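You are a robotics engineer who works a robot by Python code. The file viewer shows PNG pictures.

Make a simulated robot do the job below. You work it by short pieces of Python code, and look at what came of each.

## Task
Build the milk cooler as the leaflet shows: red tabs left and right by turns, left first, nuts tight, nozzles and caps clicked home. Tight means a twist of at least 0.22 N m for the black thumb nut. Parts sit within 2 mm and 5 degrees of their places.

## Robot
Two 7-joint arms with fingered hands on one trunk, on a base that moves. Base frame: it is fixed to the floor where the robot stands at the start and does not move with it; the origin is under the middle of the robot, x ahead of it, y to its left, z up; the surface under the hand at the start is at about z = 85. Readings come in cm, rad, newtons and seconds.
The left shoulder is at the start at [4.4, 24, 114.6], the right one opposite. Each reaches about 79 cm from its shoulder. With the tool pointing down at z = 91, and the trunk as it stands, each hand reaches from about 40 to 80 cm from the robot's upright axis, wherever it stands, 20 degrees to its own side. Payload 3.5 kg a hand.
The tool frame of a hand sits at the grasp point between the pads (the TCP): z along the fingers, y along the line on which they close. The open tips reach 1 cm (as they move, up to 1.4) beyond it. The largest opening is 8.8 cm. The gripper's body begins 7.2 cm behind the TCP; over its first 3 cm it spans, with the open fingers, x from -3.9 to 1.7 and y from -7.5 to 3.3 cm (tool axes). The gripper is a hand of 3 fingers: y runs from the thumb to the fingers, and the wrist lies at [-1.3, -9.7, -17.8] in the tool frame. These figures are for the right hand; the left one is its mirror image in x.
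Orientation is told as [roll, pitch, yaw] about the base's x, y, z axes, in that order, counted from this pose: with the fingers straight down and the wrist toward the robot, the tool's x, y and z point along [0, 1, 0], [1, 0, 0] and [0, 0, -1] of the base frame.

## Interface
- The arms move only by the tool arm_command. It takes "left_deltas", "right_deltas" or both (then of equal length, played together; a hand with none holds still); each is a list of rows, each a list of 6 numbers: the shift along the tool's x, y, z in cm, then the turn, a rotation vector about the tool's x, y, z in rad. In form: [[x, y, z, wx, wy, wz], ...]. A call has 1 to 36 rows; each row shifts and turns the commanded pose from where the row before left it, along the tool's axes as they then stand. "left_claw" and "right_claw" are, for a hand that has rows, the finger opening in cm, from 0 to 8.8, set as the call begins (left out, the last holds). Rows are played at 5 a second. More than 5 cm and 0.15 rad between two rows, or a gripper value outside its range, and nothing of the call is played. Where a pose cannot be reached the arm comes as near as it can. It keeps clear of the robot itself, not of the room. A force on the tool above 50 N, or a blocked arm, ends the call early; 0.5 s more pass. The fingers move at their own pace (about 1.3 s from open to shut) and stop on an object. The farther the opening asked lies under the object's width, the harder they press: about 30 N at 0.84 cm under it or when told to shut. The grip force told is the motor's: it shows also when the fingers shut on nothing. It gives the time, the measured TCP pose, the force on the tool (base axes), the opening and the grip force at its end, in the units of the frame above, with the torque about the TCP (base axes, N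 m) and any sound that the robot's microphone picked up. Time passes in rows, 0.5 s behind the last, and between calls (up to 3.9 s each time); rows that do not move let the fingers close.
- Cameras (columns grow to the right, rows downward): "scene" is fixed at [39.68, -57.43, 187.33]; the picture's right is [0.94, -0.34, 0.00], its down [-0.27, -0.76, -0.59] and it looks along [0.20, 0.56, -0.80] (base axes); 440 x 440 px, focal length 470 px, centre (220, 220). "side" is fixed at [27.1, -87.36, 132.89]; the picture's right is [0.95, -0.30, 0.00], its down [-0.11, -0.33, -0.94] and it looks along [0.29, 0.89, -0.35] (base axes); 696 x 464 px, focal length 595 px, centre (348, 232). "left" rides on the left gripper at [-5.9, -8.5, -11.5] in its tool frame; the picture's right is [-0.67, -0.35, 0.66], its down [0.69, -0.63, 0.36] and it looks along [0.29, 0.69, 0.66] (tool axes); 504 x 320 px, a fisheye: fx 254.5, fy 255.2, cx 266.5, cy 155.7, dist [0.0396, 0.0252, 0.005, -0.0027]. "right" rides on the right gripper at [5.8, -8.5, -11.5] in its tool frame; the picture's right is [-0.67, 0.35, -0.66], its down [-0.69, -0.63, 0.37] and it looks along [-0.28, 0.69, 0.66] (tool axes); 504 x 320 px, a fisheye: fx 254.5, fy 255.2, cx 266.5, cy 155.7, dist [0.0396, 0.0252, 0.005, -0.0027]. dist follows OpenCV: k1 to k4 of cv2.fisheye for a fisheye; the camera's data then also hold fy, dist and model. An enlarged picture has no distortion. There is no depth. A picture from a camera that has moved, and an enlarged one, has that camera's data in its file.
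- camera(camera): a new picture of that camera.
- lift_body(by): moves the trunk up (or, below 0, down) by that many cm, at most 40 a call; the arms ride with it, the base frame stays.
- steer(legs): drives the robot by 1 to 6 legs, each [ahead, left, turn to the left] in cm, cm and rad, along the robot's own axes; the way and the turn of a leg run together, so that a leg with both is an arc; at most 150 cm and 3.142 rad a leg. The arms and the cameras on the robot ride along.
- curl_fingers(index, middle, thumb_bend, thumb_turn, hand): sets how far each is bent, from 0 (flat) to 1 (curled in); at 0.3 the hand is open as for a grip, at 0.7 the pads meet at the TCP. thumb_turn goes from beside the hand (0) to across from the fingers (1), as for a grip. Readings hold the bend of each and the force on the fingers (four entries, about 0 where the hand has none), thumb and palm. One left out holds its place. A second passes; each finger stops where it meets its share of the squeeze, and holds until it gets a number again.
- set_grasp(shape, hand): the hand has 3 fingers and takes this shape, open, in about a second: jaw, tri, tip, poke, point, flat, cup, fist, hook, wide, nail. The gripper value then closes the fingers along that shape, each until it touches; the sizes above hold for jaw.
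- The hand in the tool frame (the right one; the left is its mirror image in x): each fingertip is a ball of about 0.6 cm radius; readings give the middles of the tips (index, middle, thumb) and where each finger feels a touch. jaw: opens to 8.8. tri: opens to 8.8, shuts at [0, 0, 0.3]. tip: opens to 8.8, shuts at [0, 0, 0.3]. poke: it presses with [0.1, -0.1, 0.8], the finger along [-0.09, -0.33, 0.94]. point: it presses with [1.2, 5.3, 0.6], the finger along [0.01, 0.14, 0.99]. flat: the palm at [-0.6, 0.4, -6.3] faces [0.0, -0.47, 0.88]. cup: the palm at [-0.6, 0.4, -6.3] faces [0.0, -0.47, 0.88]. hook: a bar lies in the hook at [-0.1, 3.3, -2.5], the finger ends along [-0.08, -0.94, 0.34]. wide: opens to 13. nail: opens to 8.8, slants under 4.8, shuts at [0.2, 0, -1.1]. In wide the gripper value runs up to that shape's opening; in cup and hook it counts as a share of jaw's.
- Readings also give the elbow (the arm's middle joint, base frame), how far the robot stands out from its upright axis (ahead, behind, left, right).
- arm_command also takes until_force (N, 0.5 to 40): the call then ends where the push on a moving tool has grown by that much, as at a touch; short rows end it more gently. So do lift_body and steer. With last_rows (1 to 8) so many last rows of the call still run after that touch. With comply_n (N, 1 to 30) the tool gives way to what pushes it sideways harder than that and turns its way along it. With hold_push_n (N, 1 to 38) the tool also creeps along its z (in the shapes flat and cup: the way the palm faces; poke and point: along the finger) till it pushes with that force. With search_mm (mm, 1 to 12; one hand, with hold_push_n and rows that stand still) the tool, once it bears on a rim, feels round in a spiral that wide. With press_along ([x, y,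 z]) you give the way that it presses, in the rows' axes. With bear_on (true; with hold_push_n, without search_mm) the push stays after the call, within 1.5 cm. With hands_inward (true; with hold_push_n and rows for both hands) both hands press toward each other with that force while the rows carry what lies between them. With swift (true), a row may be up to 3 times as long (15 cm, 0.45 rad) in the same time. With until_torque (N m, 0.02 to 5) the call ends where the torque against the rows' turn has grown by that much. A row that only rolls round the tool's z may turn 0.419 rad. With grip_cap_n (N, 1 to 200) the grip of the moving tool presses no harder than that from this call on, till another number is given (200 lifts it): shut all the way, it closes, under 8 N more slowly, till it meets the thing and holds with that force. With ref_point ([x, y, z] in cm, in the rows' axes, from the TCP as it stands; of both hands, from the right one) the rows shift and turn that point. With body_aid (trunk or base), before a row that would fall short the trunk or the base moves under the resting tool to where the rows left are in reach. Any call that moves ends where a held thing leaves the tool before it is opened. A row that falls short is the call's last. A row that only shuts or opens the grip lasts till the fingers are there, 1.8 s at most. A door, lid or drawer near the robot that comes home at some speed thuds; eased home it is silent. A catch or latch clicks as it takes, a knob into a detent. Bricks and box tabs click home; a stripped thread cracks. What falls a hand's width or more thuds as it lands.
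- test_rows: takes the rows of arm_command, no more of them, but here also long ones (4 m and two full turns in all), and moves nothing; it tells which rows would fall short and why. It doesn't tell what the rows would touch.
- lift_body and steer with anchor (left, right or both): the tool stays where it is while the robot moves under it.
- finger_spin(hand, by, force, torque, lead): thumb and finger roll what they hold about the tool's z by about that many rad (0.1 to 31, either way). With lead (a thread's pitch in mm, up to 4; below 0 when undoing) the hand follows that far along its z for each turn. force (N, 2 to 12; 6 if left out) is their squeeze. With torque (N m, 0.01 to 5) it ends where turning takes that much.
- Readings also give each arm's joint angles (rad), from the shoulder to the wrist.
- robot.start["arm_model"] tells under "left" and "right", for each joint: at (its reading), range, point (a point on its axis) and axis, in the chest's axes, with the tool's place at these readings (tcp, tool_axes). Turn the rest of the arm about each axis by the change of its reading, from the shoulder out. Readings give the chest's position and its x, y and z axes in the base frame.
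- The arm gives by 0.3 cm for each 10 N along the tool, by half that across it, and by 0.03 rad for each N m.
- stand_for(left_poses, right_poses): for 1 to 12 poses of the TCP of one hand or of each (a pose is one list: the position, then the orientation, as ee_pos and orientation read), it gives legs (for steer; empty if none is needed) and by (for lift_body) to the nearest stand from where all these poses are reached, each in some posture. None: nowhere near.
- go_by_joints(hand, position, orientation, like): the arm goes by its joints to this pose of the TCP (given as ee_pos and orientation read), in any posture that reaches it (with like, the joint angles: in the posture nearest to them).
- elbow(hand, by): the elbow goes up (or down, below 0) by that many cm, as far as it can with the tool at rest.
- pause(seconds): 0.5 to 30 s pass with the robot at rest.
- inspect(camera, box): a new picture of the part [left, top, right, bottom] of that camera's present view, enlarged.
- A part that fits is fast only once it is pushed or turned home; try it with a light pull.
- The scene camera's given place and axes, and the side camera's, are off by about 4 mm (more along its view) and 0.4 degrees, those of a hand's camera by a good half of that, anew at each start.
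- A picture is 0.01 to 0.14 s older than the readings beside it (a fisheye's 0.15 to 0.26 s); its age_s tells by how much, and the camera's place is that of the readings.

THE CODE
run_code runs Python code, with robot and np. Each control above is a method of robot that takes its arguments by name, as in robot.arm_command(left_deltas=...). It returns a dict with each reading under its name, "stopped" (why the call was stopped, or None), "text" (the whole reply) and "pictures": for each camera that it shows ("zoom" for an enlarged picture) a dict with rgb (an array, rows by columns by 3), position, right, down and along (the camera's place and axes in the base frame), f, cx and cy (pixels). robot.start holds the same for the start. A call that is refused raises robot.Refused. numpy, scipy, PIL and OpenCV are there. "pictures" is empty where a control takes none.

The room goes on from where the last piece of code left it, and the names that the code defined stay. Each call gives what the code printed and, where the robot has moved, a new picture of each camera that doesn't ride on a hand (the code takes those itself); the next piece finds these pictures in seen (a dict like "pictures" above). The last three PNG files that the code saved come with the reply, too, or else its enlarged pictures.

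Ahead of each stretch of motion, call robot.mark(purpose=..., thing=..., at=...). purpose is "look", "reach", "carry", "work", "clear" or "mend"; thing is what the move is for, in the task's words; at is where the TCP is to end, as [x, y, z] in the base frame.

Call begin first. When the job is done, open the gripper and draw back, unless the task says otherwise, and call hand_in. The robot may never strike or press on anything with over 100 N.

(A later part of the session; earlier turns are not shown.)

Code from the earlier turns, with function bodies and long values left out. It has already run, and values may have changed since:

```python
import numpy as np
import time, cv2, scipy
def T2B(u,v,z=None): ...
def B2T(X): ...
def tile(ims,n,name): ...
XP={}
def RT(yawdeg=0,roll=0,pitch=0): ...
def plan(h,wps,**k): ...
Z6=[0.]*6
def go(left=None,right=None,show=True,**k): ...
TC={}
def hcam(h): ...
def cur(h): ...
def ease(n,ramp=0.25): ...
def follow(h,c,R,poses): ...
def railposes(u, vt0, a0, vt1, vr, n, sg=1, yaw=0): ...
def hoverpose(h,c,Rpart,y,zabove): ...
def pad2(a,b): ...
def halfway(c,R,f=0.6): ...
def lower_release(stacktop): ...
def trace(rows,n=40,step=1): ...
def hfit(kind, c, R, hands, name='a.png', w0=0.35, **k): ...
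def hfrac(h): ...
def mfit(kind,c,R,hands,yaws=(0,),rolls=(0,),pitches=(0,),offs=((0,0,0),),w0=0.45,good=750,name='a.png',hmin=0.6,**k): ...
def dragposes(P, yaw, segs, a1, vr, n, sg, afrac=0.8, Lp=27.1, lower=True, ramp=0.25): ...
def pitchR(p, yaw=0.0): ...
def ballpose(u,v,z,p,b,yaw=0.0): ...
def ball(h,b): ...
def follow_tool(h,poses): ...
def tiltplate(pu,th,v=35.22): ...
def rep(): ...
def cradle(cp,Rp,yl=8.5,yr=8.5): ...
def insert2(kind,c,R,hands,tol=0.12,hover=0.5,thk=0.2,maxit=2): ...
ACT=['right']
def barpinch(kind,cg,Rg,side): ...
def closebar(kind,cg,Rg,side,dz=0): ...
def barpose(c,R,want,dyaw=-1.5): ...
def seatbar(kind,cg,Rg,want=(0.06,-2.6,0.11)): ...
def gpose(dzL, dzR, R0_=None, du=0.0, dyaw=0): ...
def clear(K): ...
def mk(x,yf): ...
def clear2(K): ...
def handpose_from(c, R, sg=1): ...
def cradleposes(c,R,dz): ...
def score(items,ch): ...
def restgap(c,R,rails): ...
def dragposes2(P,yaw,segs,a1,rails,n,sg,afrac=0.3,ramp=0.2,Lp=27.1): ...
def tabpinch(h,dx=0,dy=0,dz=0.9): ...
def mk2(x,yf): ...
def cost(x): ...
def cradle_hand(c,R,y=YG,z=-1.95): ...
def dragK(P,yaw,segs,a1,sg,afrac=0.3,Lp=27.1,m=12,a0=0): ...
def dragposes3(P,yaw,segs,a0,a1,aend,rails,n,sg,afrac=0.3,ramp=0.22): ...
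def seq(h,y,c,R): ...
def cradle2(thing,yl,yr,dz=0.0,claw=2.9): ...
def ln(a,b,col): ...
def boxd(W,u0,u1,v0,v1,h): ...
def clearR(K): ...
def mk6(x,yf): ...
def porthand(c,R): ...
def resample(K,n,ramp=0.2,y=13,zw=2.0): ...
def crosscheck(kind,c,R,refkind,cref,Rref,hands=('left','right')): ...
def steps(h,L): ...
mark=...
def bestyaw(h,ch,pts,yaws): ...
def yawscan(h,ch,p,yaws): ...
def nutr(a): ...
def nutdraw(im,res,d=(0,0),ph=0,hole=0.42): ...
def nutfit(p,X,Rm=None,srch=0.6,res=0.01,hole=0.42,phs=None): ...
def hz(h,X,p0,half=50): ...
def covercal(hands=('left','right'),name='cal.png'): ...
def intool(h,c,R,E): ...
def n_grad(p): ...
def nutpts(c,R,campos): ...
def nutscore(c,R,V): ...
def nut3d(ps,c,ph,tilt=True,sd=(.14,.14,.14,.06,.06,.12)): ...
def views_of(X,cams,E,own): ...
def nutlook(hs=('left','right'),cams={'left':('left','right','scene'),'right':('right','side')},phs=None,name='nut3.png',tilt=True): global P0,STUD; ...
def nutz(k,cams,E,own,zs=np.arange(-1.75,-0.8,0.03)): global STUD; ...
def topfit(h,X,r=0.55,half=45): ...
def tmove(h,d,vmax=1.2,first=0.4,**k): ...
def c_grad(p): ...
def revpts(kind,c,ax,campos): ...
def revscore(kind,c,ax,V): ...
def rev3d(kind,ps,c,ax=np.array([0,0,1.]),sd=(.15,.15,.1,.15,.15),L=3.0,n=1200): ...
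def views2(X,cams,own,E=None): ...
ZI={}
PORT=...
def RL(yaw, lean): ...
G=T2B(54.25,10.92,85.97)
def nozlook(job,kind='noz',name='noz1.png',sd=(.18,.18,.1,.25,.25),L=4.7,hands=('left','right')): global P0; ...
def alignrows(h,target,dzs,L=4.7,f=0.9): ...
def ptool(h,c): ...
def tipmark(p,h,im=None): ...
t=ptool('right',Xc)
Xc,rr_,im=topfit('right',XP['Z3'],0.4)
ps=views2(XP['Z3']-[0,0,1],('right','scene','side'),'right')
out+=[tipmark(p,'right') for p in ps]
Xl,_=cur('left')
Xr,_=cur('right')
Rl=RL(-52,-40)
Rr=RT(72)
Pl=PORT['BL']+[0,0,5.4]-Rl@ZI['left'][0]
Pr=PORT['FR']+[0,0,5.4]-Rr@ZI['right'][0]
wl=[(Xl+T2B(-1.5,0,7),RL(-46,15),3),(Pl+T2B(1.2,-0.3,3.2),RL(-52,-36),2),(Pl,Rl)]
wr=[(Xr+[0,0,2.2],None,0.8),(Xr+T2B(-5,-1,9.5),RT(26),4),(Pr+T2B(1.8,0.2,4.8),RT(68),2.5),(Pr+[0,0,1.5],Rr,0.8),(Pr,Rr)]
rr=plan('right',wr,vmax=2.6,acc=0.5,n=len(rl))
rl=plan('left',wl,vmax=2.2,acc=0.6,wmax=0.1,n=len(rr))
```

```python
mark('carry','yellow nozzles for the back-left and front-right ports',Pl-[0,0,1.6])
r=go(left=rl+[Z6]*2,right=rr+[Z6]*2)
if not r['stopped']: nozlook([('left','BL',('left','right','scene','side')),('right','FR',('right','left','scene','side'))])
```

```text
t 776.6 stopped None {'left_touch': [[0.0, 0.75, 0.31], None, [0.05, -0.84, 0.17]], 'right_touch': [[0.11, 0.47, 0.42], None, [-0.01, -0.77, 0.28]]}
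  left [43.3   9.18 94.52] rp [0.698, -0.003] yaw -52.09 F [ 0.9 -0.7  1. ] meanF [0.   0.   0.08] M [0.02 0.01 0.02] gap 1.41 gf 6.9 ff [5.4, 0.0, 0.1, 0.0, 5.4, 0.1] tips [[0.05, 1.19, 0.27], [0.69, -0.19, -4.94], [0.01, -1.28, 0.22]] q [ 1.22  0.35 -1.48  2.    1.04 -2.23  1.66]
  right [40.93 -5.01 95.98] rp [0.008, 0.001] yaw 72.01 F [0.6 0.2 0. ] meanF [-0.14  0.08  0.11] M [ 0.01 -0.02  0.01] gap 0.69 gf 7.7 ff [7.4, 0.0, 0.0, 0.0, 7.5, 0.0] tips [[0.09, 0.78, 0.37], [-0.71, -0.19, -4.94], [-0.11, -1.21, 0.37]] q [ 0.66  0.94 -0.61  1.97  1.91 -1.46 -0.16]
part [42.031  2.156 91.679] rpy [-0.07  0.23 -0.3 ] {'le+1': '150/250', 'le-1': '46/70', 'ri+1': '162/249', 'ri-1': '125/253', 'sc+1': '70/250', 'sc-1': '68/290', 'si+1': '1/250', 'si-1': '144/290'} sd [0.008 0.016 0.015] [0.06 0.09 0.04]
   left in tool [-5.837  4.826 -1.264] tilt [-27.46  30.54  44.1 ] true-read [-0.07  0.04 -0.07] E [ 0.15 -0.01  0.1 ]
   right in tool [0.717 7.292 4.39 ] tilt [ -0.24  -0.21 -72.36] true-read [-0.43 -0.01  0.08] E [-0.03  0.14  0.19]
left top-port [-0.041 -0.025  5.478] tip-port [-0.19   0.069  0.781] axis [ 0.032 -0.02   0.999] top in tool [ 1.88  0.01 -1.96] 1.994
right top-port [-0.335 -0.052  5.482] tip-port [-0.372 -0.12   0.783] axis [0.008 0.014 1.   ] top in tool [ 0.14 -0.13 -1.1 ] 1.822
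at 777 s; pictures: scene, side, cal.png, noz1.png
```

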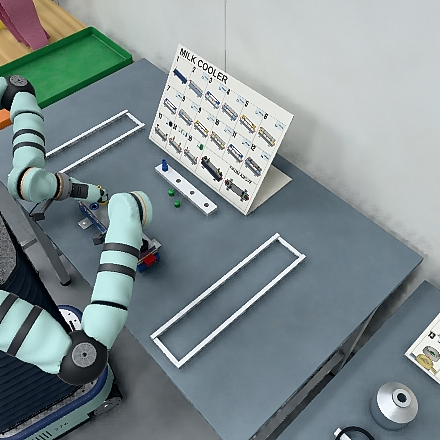

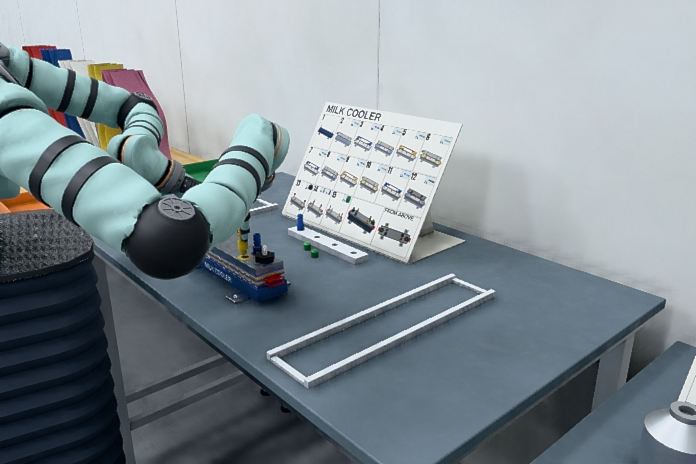

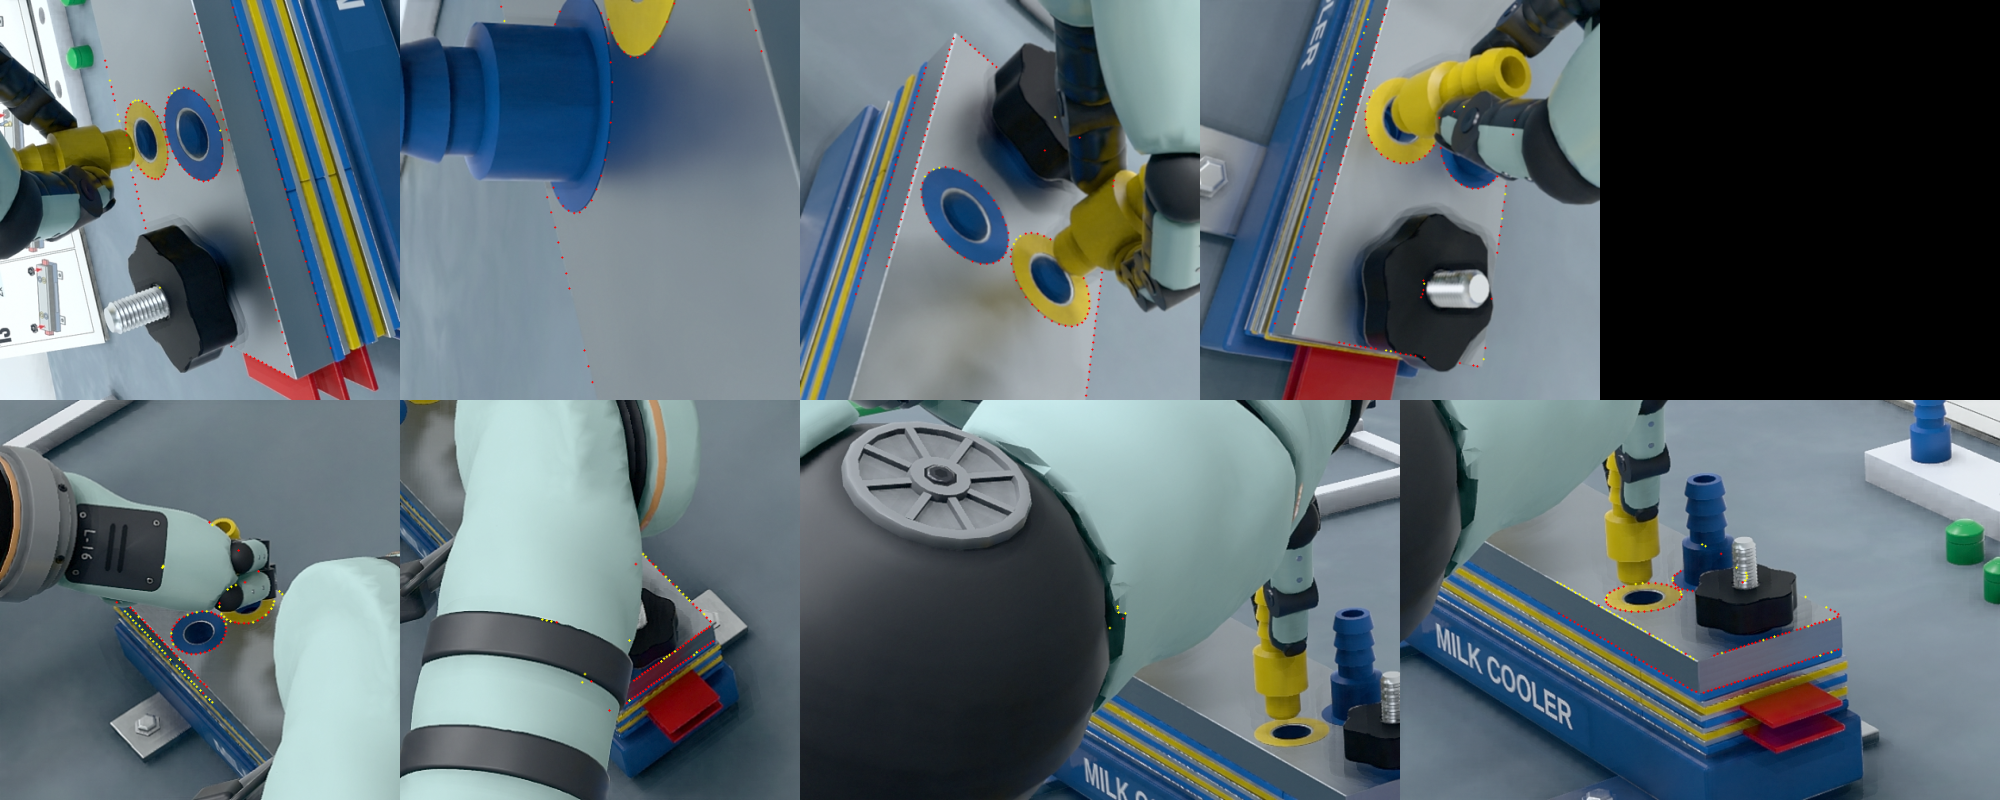

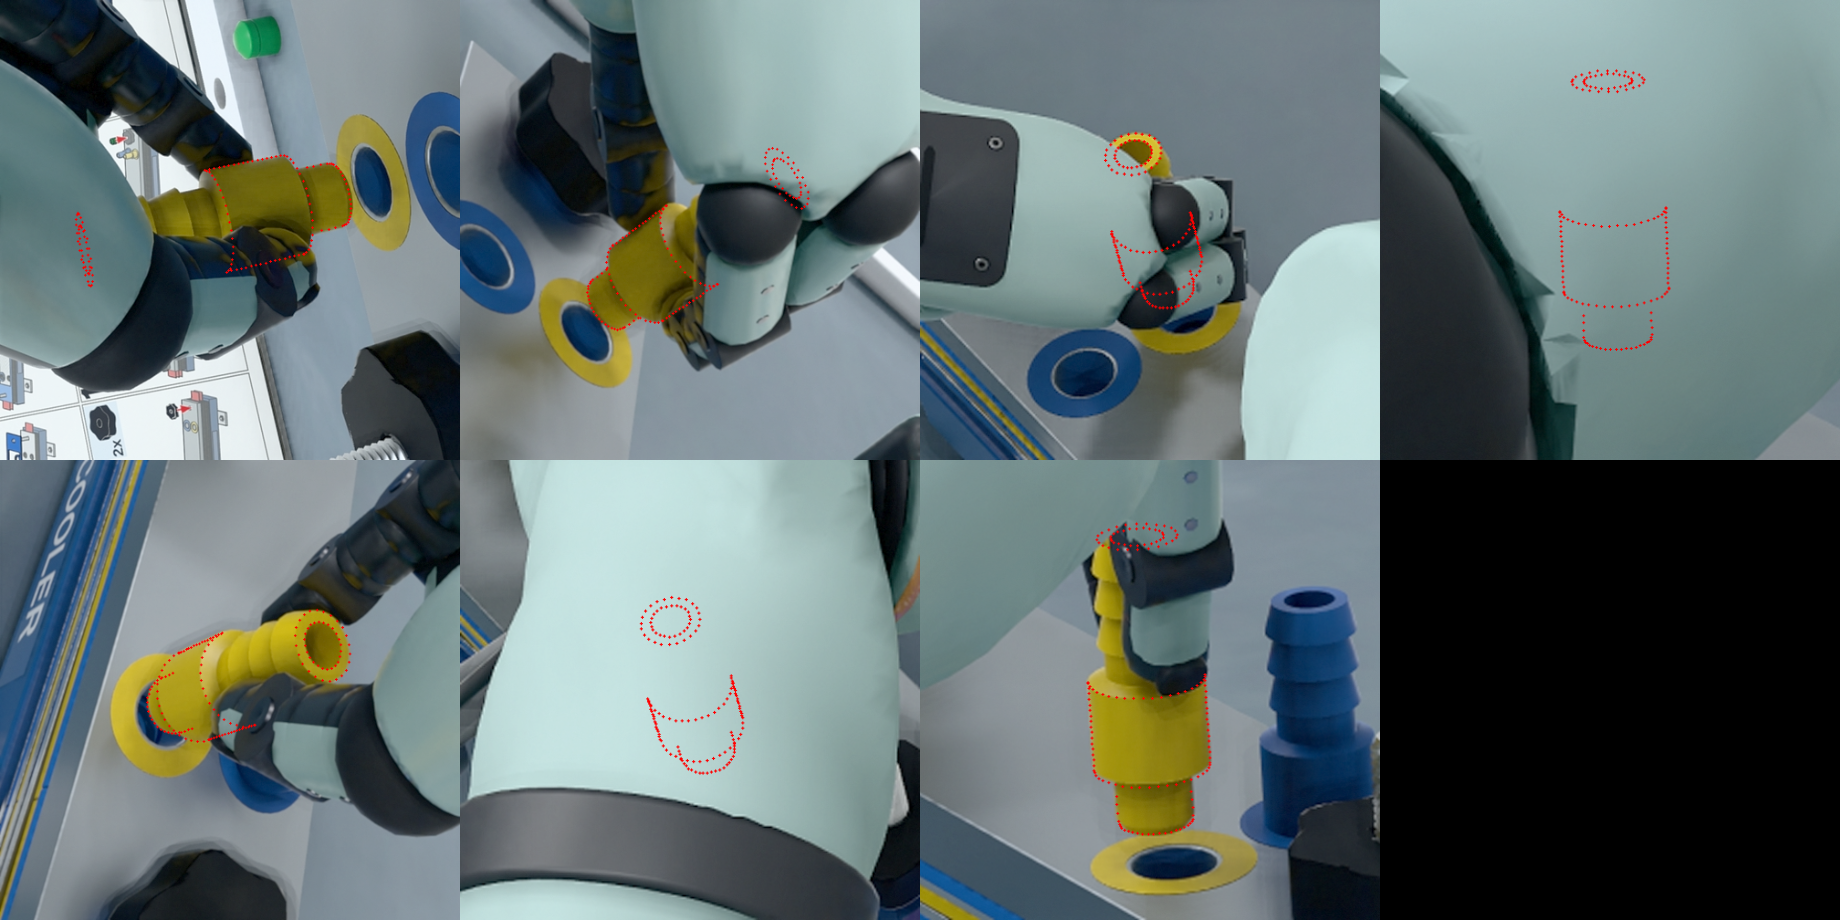

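```python
D=[(0.68,0.45),(0.5,0.85),(0.3,1),(0.1,1),(-0.1,1),(-0.3,1),(-0.45,1)]
rl=alignrows('left',PORT['BL'],D,f=0.8);rr=alignrows('right',PORT['FR']-T2B(0.03,0,0),D,f=0.8)
r=go(left=rl+[Z6]*2,right=rr+[Z6]*2,until_force=3.5)
nozlook([('left','BL',('left','right','scene')),('right','FR',('right','left','side'))],kind='nozin',sd=(.1,.1,.1,.12,.12))
```

```text
t 778.5 stopped stopped in row 7 (right hand): the force on the tool changed by as much as was asked; the commanded pose now lies on the row's line, as far along as the tool got {'left_touch': [[0.04, 0.81, 0.22], None, [-0.02, -0.88, 0.23]], 'right_touch': [[0.05, 0.51, 0.39], None, [-0.03, -0.82, 0.3]]}
  left [43.64  9.09 93.57] rp [0.711, -0.026] yaw -52.09 F [ 0.  -0.2  1.1] meanF None M [ 0.03  0.03 -0.02] gap 1.41 gf 7.4 ff [5.7, 0.1, 0.1, 0.0, 5.8, 0.0] tips [[0.05, 1.19, 0.27], [0.69, -0.19, -4.94], [0.01, -1.28, 0.22]] q [ 1.21  0.35 -1.51  1.99  0.98 -2.21  1.66]
  right [41.15 -4.89 95.07] rp [0.001, -0.014] yaw 71.95 F [-0.9 -0.3  0.3] meanF None M [ 0.03  0.02 -0.02] gap 0.69 gf 6.8 ff [7.5, 0.1, 0.1, 0.1, 7.8, 0.1] tips [[0.09, 0.78, 0.37], [-0.71, -0.19, -4.94], [-0.04, -1.2, 0.19]] q [ 0.64  0.92 -0.61  1.94  1.89 -1.44 -0.19]
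part [42.029  2.179 91.651] rpy [-0.13  0.13 -0.41] {'le+1': '153/250', 'le-1': '35/59', 'ri+1': '151/249', 'ri-1': '127/253', 'sc+1': '62/250', 'sc-1': '62/290', 'si+1': '1/250', 'si-1': '131/290'} sd [0.008 0.017 0.015] [0.06 0.09 0.04]
   left in tool [-5.551  4.523 -2.04 ] tilt [-27.28  31.72  43.3 ] true-read [-0.04  0.1   0.03] E [ 0.11 -0.01  0.05]
   right in tool [1.17  6.993 3.593] tilt [ -0.88   0.11 -72.39] true-read [-0.17  0.02  0.08] E [0.08 0.11 0.1 ]
left top-port [ 0.286 -0.04   4.678] tip-port [ 0.251  0.045 -0.021] axis [ 0.007 -0.018  1.   ] top in tool [ 1.92  0.05 -1.99] 1.809
right top-port [0.146 0.046 4.655] tip-port [-0.011 -0.018 -0.042] axis [0.033 0.014 0.999] top in tool [ 0.13 -0.15 -1.19] 1.577
at 779 s; pictures: scene, side, cal.png, noz1.png
```

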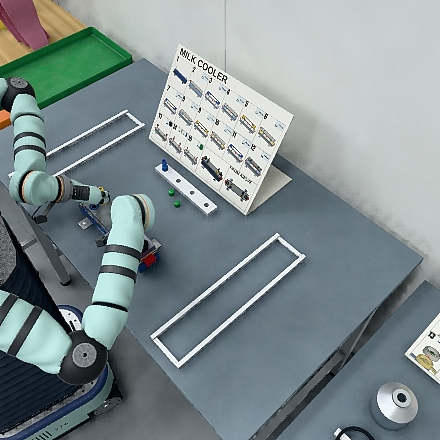

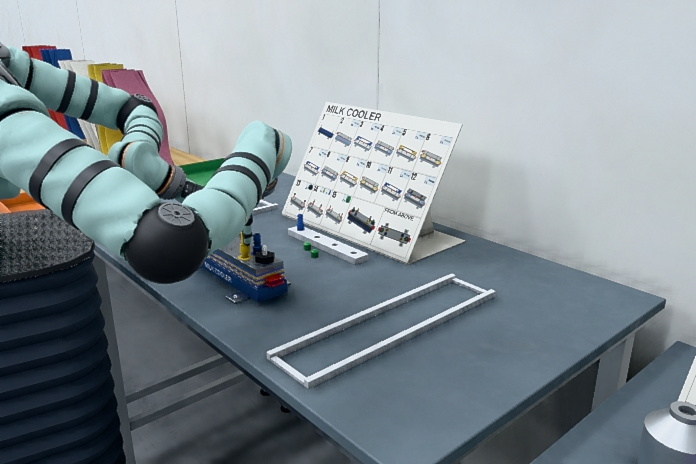

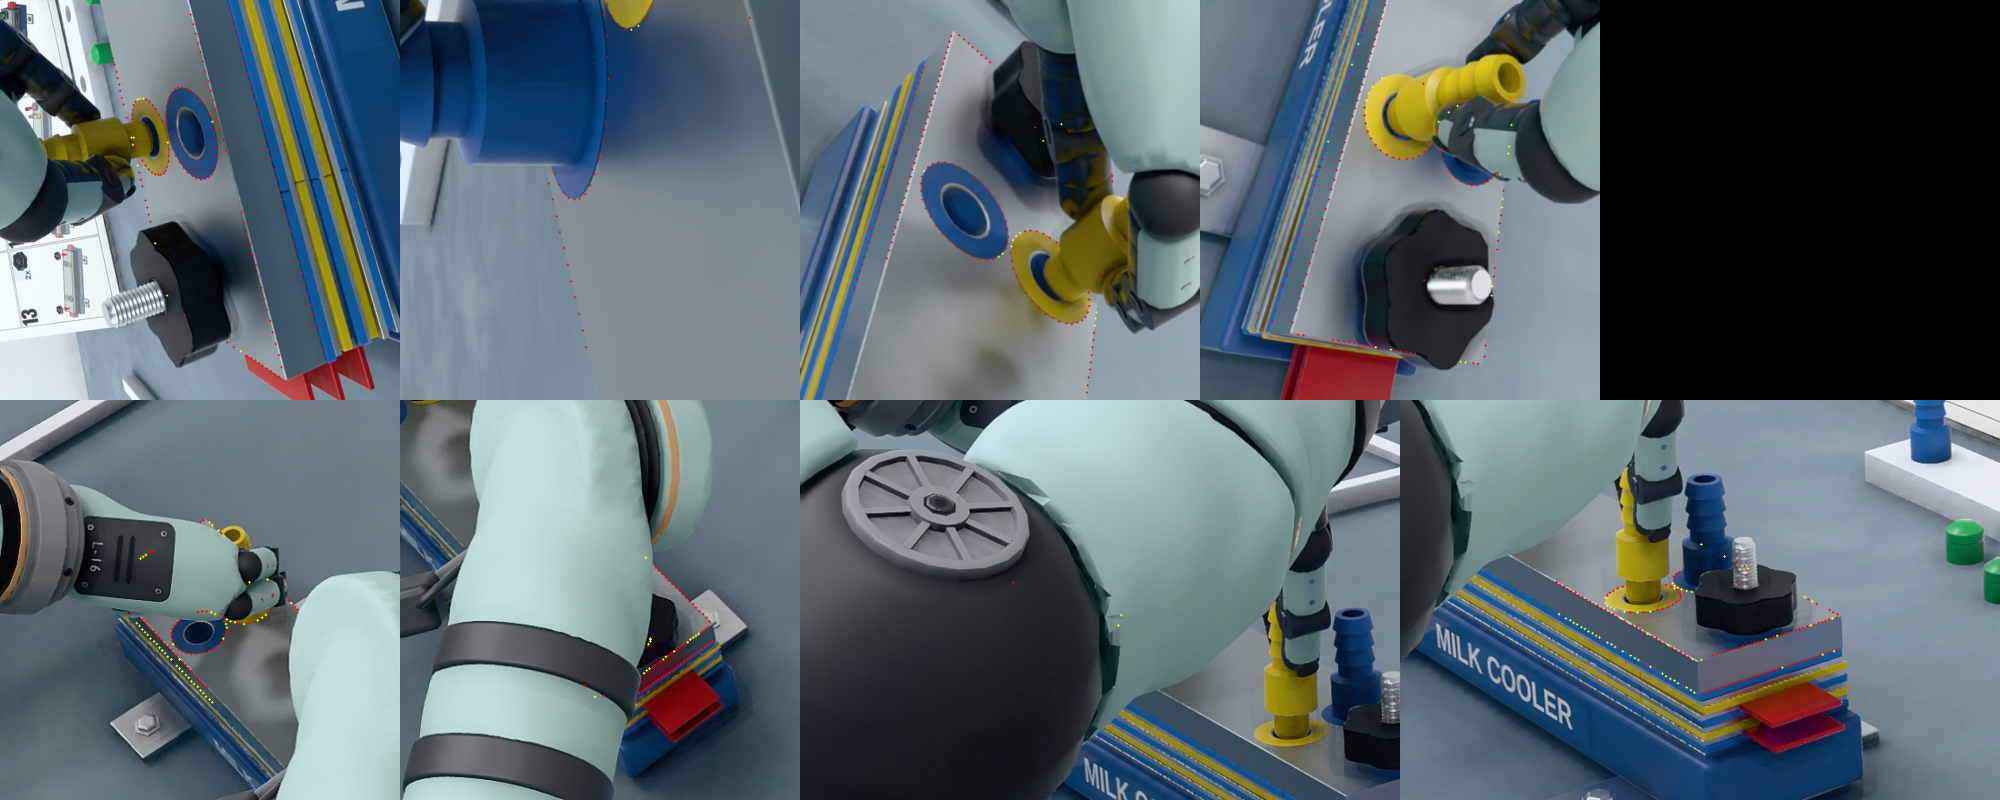

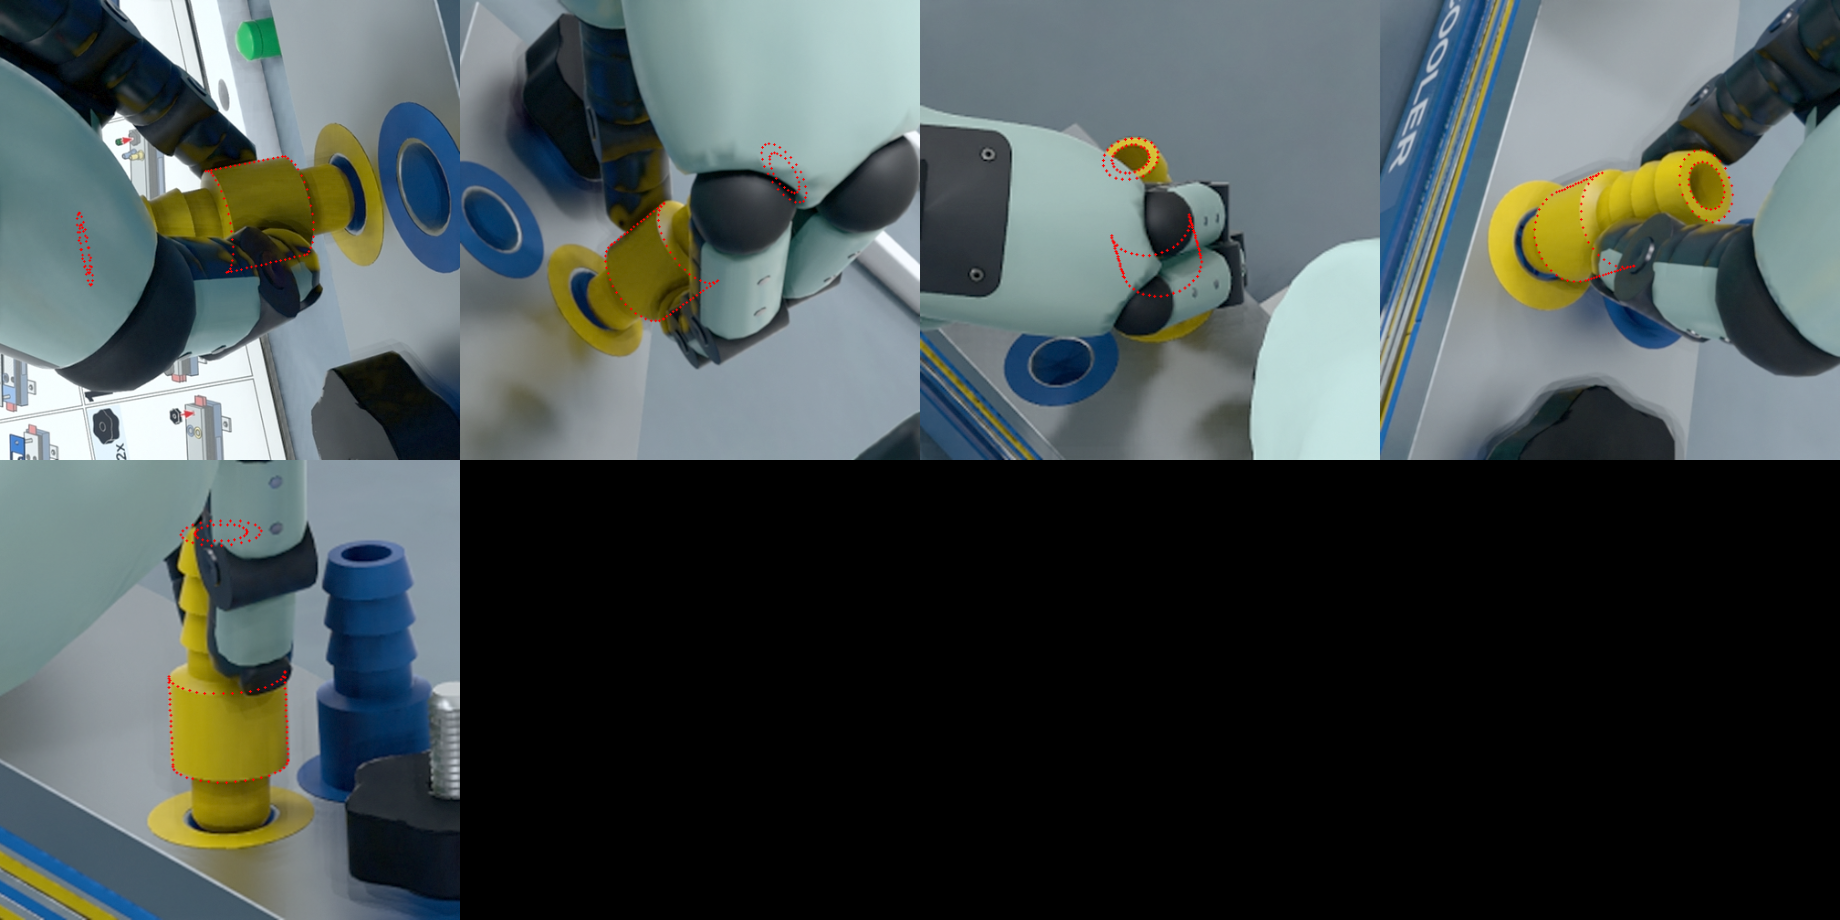

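```python
rl=steps('left',[(-0.12,-0.02,0.05),(-0.23,-0.03,0.03),(-0.23,-0.03,-0.1),(-0.23,-0.03,-0.25),(-0.23,-0.03,-0.4),(-0.23,-0.03,-0.52)])
rr=steps('right',[(-0.04,0,0.0),(-0.06,-0.01,-0.03),(-0.08,-0.02,-0.12),(-0.1,-0.02,-0.25),(-0.1,-0.02,-0.38),(-0.1,-0.02,-0.5)])
r=go(left=rl+[Z6]*2,right=rr+[Z6]*2,until_force=4.5)
nozlook([('left','BL',('left','right','scene')),('right','FR',('right','side'))],kind='nozin',sd=(.1,.1,.1,.12,.12))
```

```text
t 780.3 stopped None {'left_touch': [[-0.09, 0.88, 0.29], None, [0.15, -0.88, 0.2]], 'right_touch': [[0.07, 0.44, 0.4], None, [-0.03, -0.84, 0.37]]}
  left [43.34  9.22 93.21] rp [0.711, -0.026] yaw -52.21 F [-0.  -0.8  4. ] meanF [-0.75 -0.27  4.07] M [-0.03 -0.05  0.  ] gap 1.4 gf 6.7 ff [6.1, 0.0, 0.1, 0.0, 6.0, 0.0] tips [[0.05, 1.19, 0.27], [0.69, -0.19, -4.94], [0.11, -1.32, 0.2]] q [ 1.2   0.34 -1.52  1.98  0.97 -2.21  1.67]
  right [41.02 -4.8  94.83] rp [-0.001, -0.016] yaw 71.95 F [ 0.3 -0.3  4.5] meanF [-0.04 -0.56  4.47] M [-0.01  0.03 -0.01] gap 0.69 gf 7.3 ff [7.8, 0.0, 0.0, 0.0, 8.1, 0.1] tips [[0.09, 0.78, 0.37], [-0.71, -0.19, -4.94], [-0.04, -1.2, 0.19]] q [ 0.64  0.92 -0.61  1.94  1.88 -1.44 -0.2 ]
part [42.04   2.146 91.69 ] rpy [-0.06  0.1  -0.4 ] {'le+1': '145/250', 'le-1': '49/72', 'ri+1': '149/249', 'ri-1': '115/253', 'sc+1': '42/250', 'sc-1': '63/290', 'si+1': '1/250', 'si-1': '125/290'} sd [0.009 0.017 0.016] [0.07 0.09 0.05]
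   left in tool [-5.055  4.69  -2.094] tilt [-27.3   31.85  43.25] true-read [-0.11 -0.15  0.07] E [ 0.15 -0.04  0.1 ]
   right in tool [1.022 7.028 3.322] tilt [ -0.87   0.2  -72.38] true-read [-0.18 -0.1   0.08] E [-0.08  0.13  0.11]
left top-port [-0.186 -0.287  4.456] tip-port [ 0.026  0.013 -0.23 ] axis [-0.045 -0.064  0.997] top in tool [ 1.86  0.09 -2.16] 1.858
right top-port [-0.008  0.067  4.415] tip-port [-0.023 -0.01  -0.285] axis [0.003 0.016 1.   ] top in tool [ 0.14 -0.11 -1.19] 1.652
at 780 s; pictures: scene, side, cal.png, noz1.png
```

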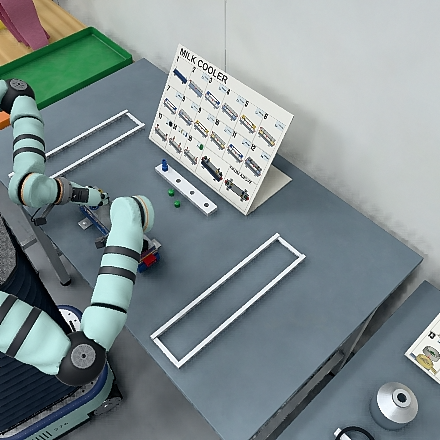

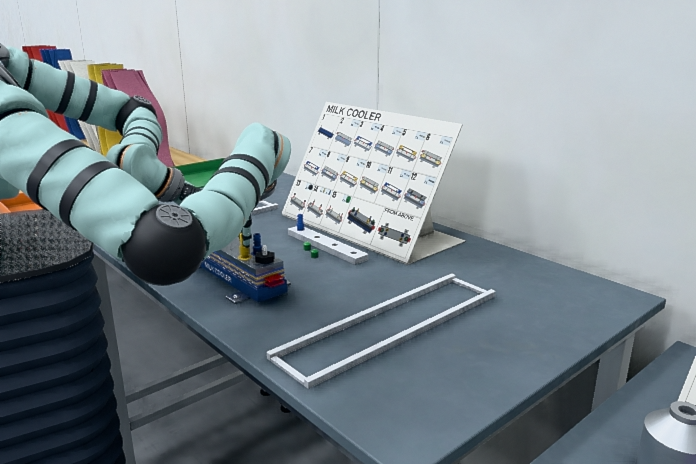

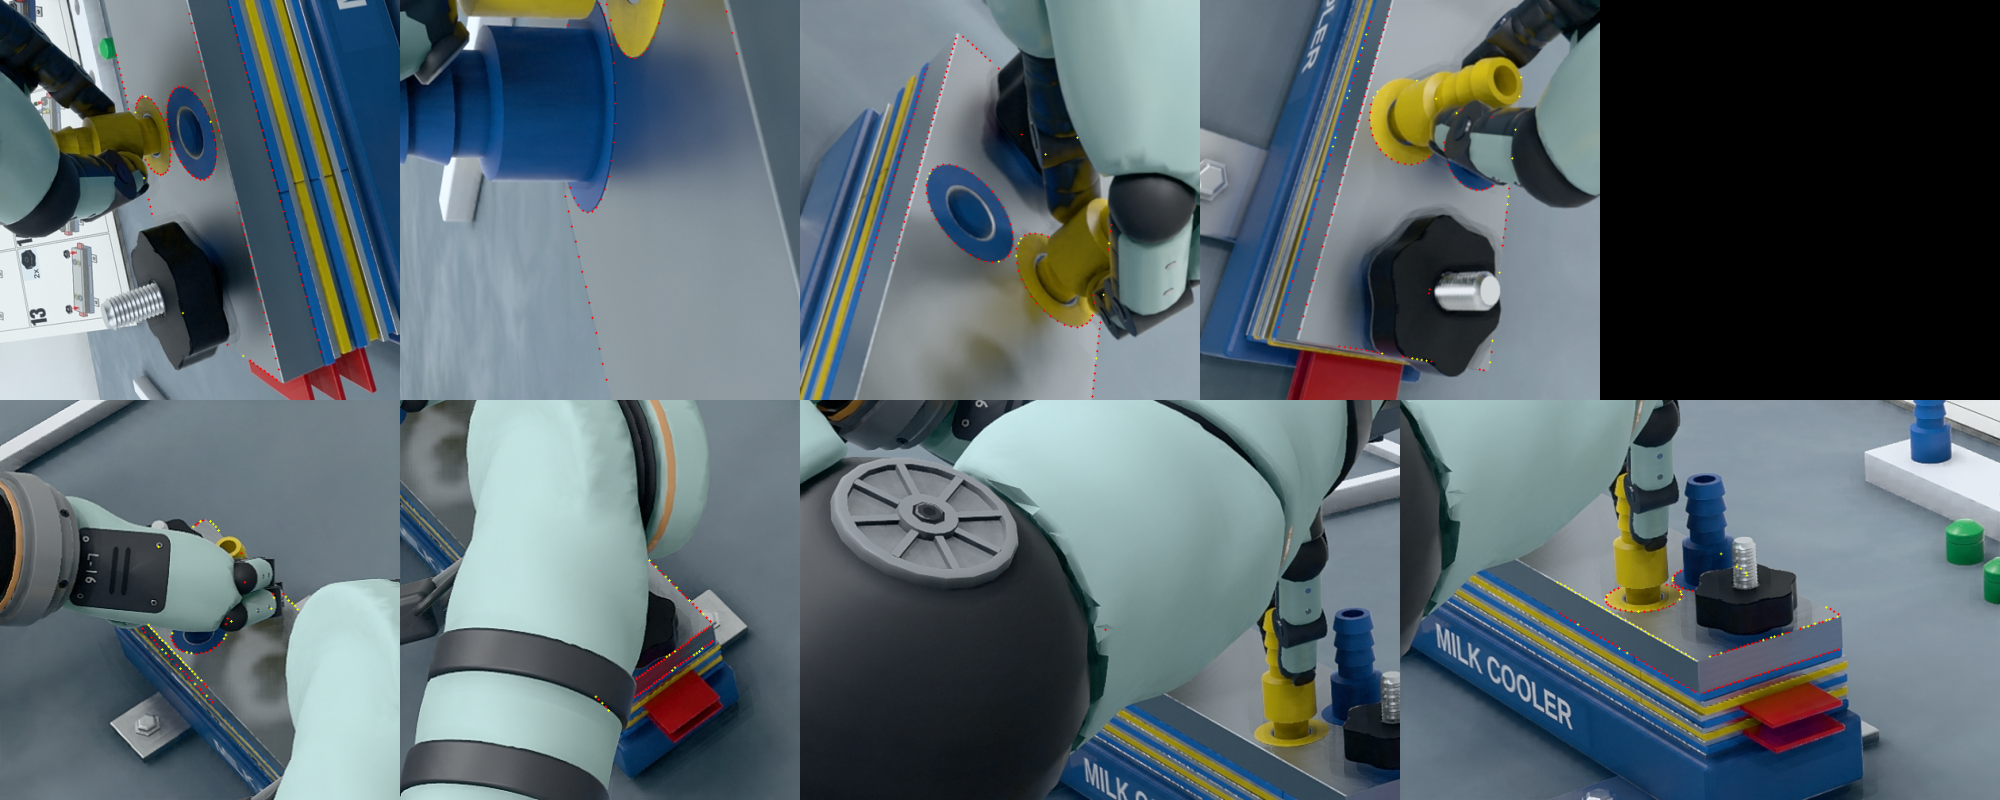

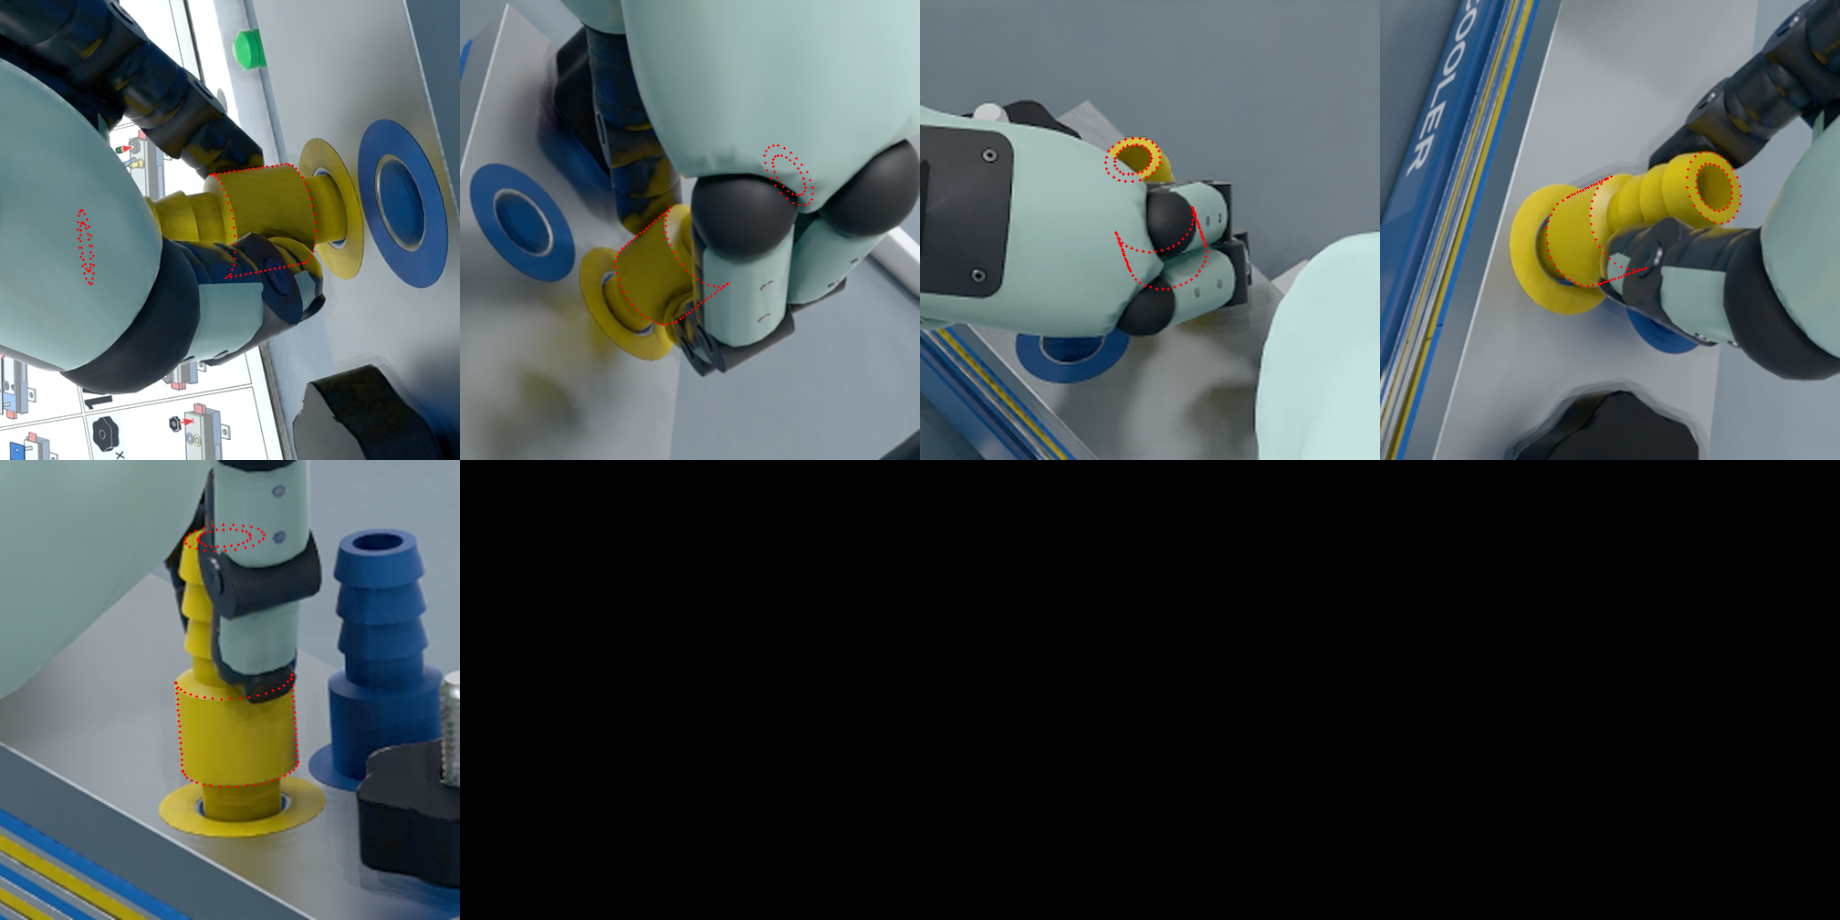

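```python
mark('work','yellow nozzles in their ports',cur('left')[0]-[0,0,0.7])
rl=steps('left',[(0.05,0.07,0.03),(0.09,0.13,0.03)]+[(0.09,0.14,-0.15*i) for i in range(1,9)])
rr=steps('right',[(0,-0.02,0),(0,-0.03,0)]+[(0,-0.03,-0.145*i) for i in range(1,9)])
r=go(left=rl+[Z6]*2,right=rr+[Z6]*2,until_force=16,grip_cap_n=15)
nozlook([('left','BL',('left','right','scene')),('right','FR',('right','side'))],kind='nozin',sd=(.1,.1,.15,.12,.12))
```

```text
t 782.9 stopped None {'left_touch': [[-0.09, 0.83, 0.61], None, [0.11, -0.83, 0.41]], 'right_touch': [[0.08, 0.44, 0.41], None, [-0.09, -0.81, 0.22]], 'heard': 'snap'}
  left [42.97  9.07 92.52] rp [0.714, -0.032] yaw -52.26 F [-3.7 -3.5 16.7] meanF [-3.09 -3.09 17.44] M [-0.06 -0.08  0.03] gap 1.23 gf 15.3 ff [22.5, 0.1, 0.1, 0.0, 15.0, 0.0] tips [[-0.06, 1.03, 0.29], [0.69, -0.19, -4.94], [0.1, -1.14, 0.2]] q [ 1.19  0.34 -1.53  1.96  0.93 -2.18  1.66]
  right [40.85 -4.94 94.1 ] rp [-0.001, -0.018] yaw 71.95 F [ 0.3 -0.9 10.5] meanF [ 1.03 -0.22 10.1 ] M [-0.01  0.01  0.02] gap 0.51 gf 14.6 ff [15.7, 0.1, 0.0, 0.0, 16.2, 0.1] tips [[0.09, 0.78, 0.37], [-0.7, -0.18, -4.86], [-0.04, -1.2, 0.19]] q [ 0.62  0.91 -0.61  1.92  1.87 -1.43 -0.22]
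part [42.037  2.17  91.685] rpy [-0.02  0.26 -0.27] {'le+1': '133/250', 'le-1': '46/81', 'ri+1': '125/249', 'ri-1': '115/253', 'sc+1': '44/250', 'sc-1': '46/290', 'si+1': '3/250', 'si-1': '148/290'} sd [0.009 0.018 0.016] [0.07 0.09 0.05]
   left in tool [-4.387  4.802 -2.546] tilt [-27.06  32.24  43.29] true-read [ 0.05 -0.03 -0.04] E [ 0.04 -0.    0.2 ]
   right in tool [0.958 7.057 2.582] tilt [ -0.94   0.49 -72.36] true-read [-0.08  0.06  0.05] E [0.01 0.06 0.1 ]
left top-port [-0.292  0.025  4.055] tip-port [-0.282  0.204 -0.641] axis [-0.002 -0.038  0.999] top in tool [ 2.35 -0.09 -2.28] 1.537
right top-port [-0.076  0.069  3.729] tip-port [ 0.003  0.05  -0.97 ] axis [-0.017  0.004  1.   ] top in tool [ 0.14 -0.12 -1.26] 1.574
at 793 s; pictures: scene, side, cal.png, noz1.png
```

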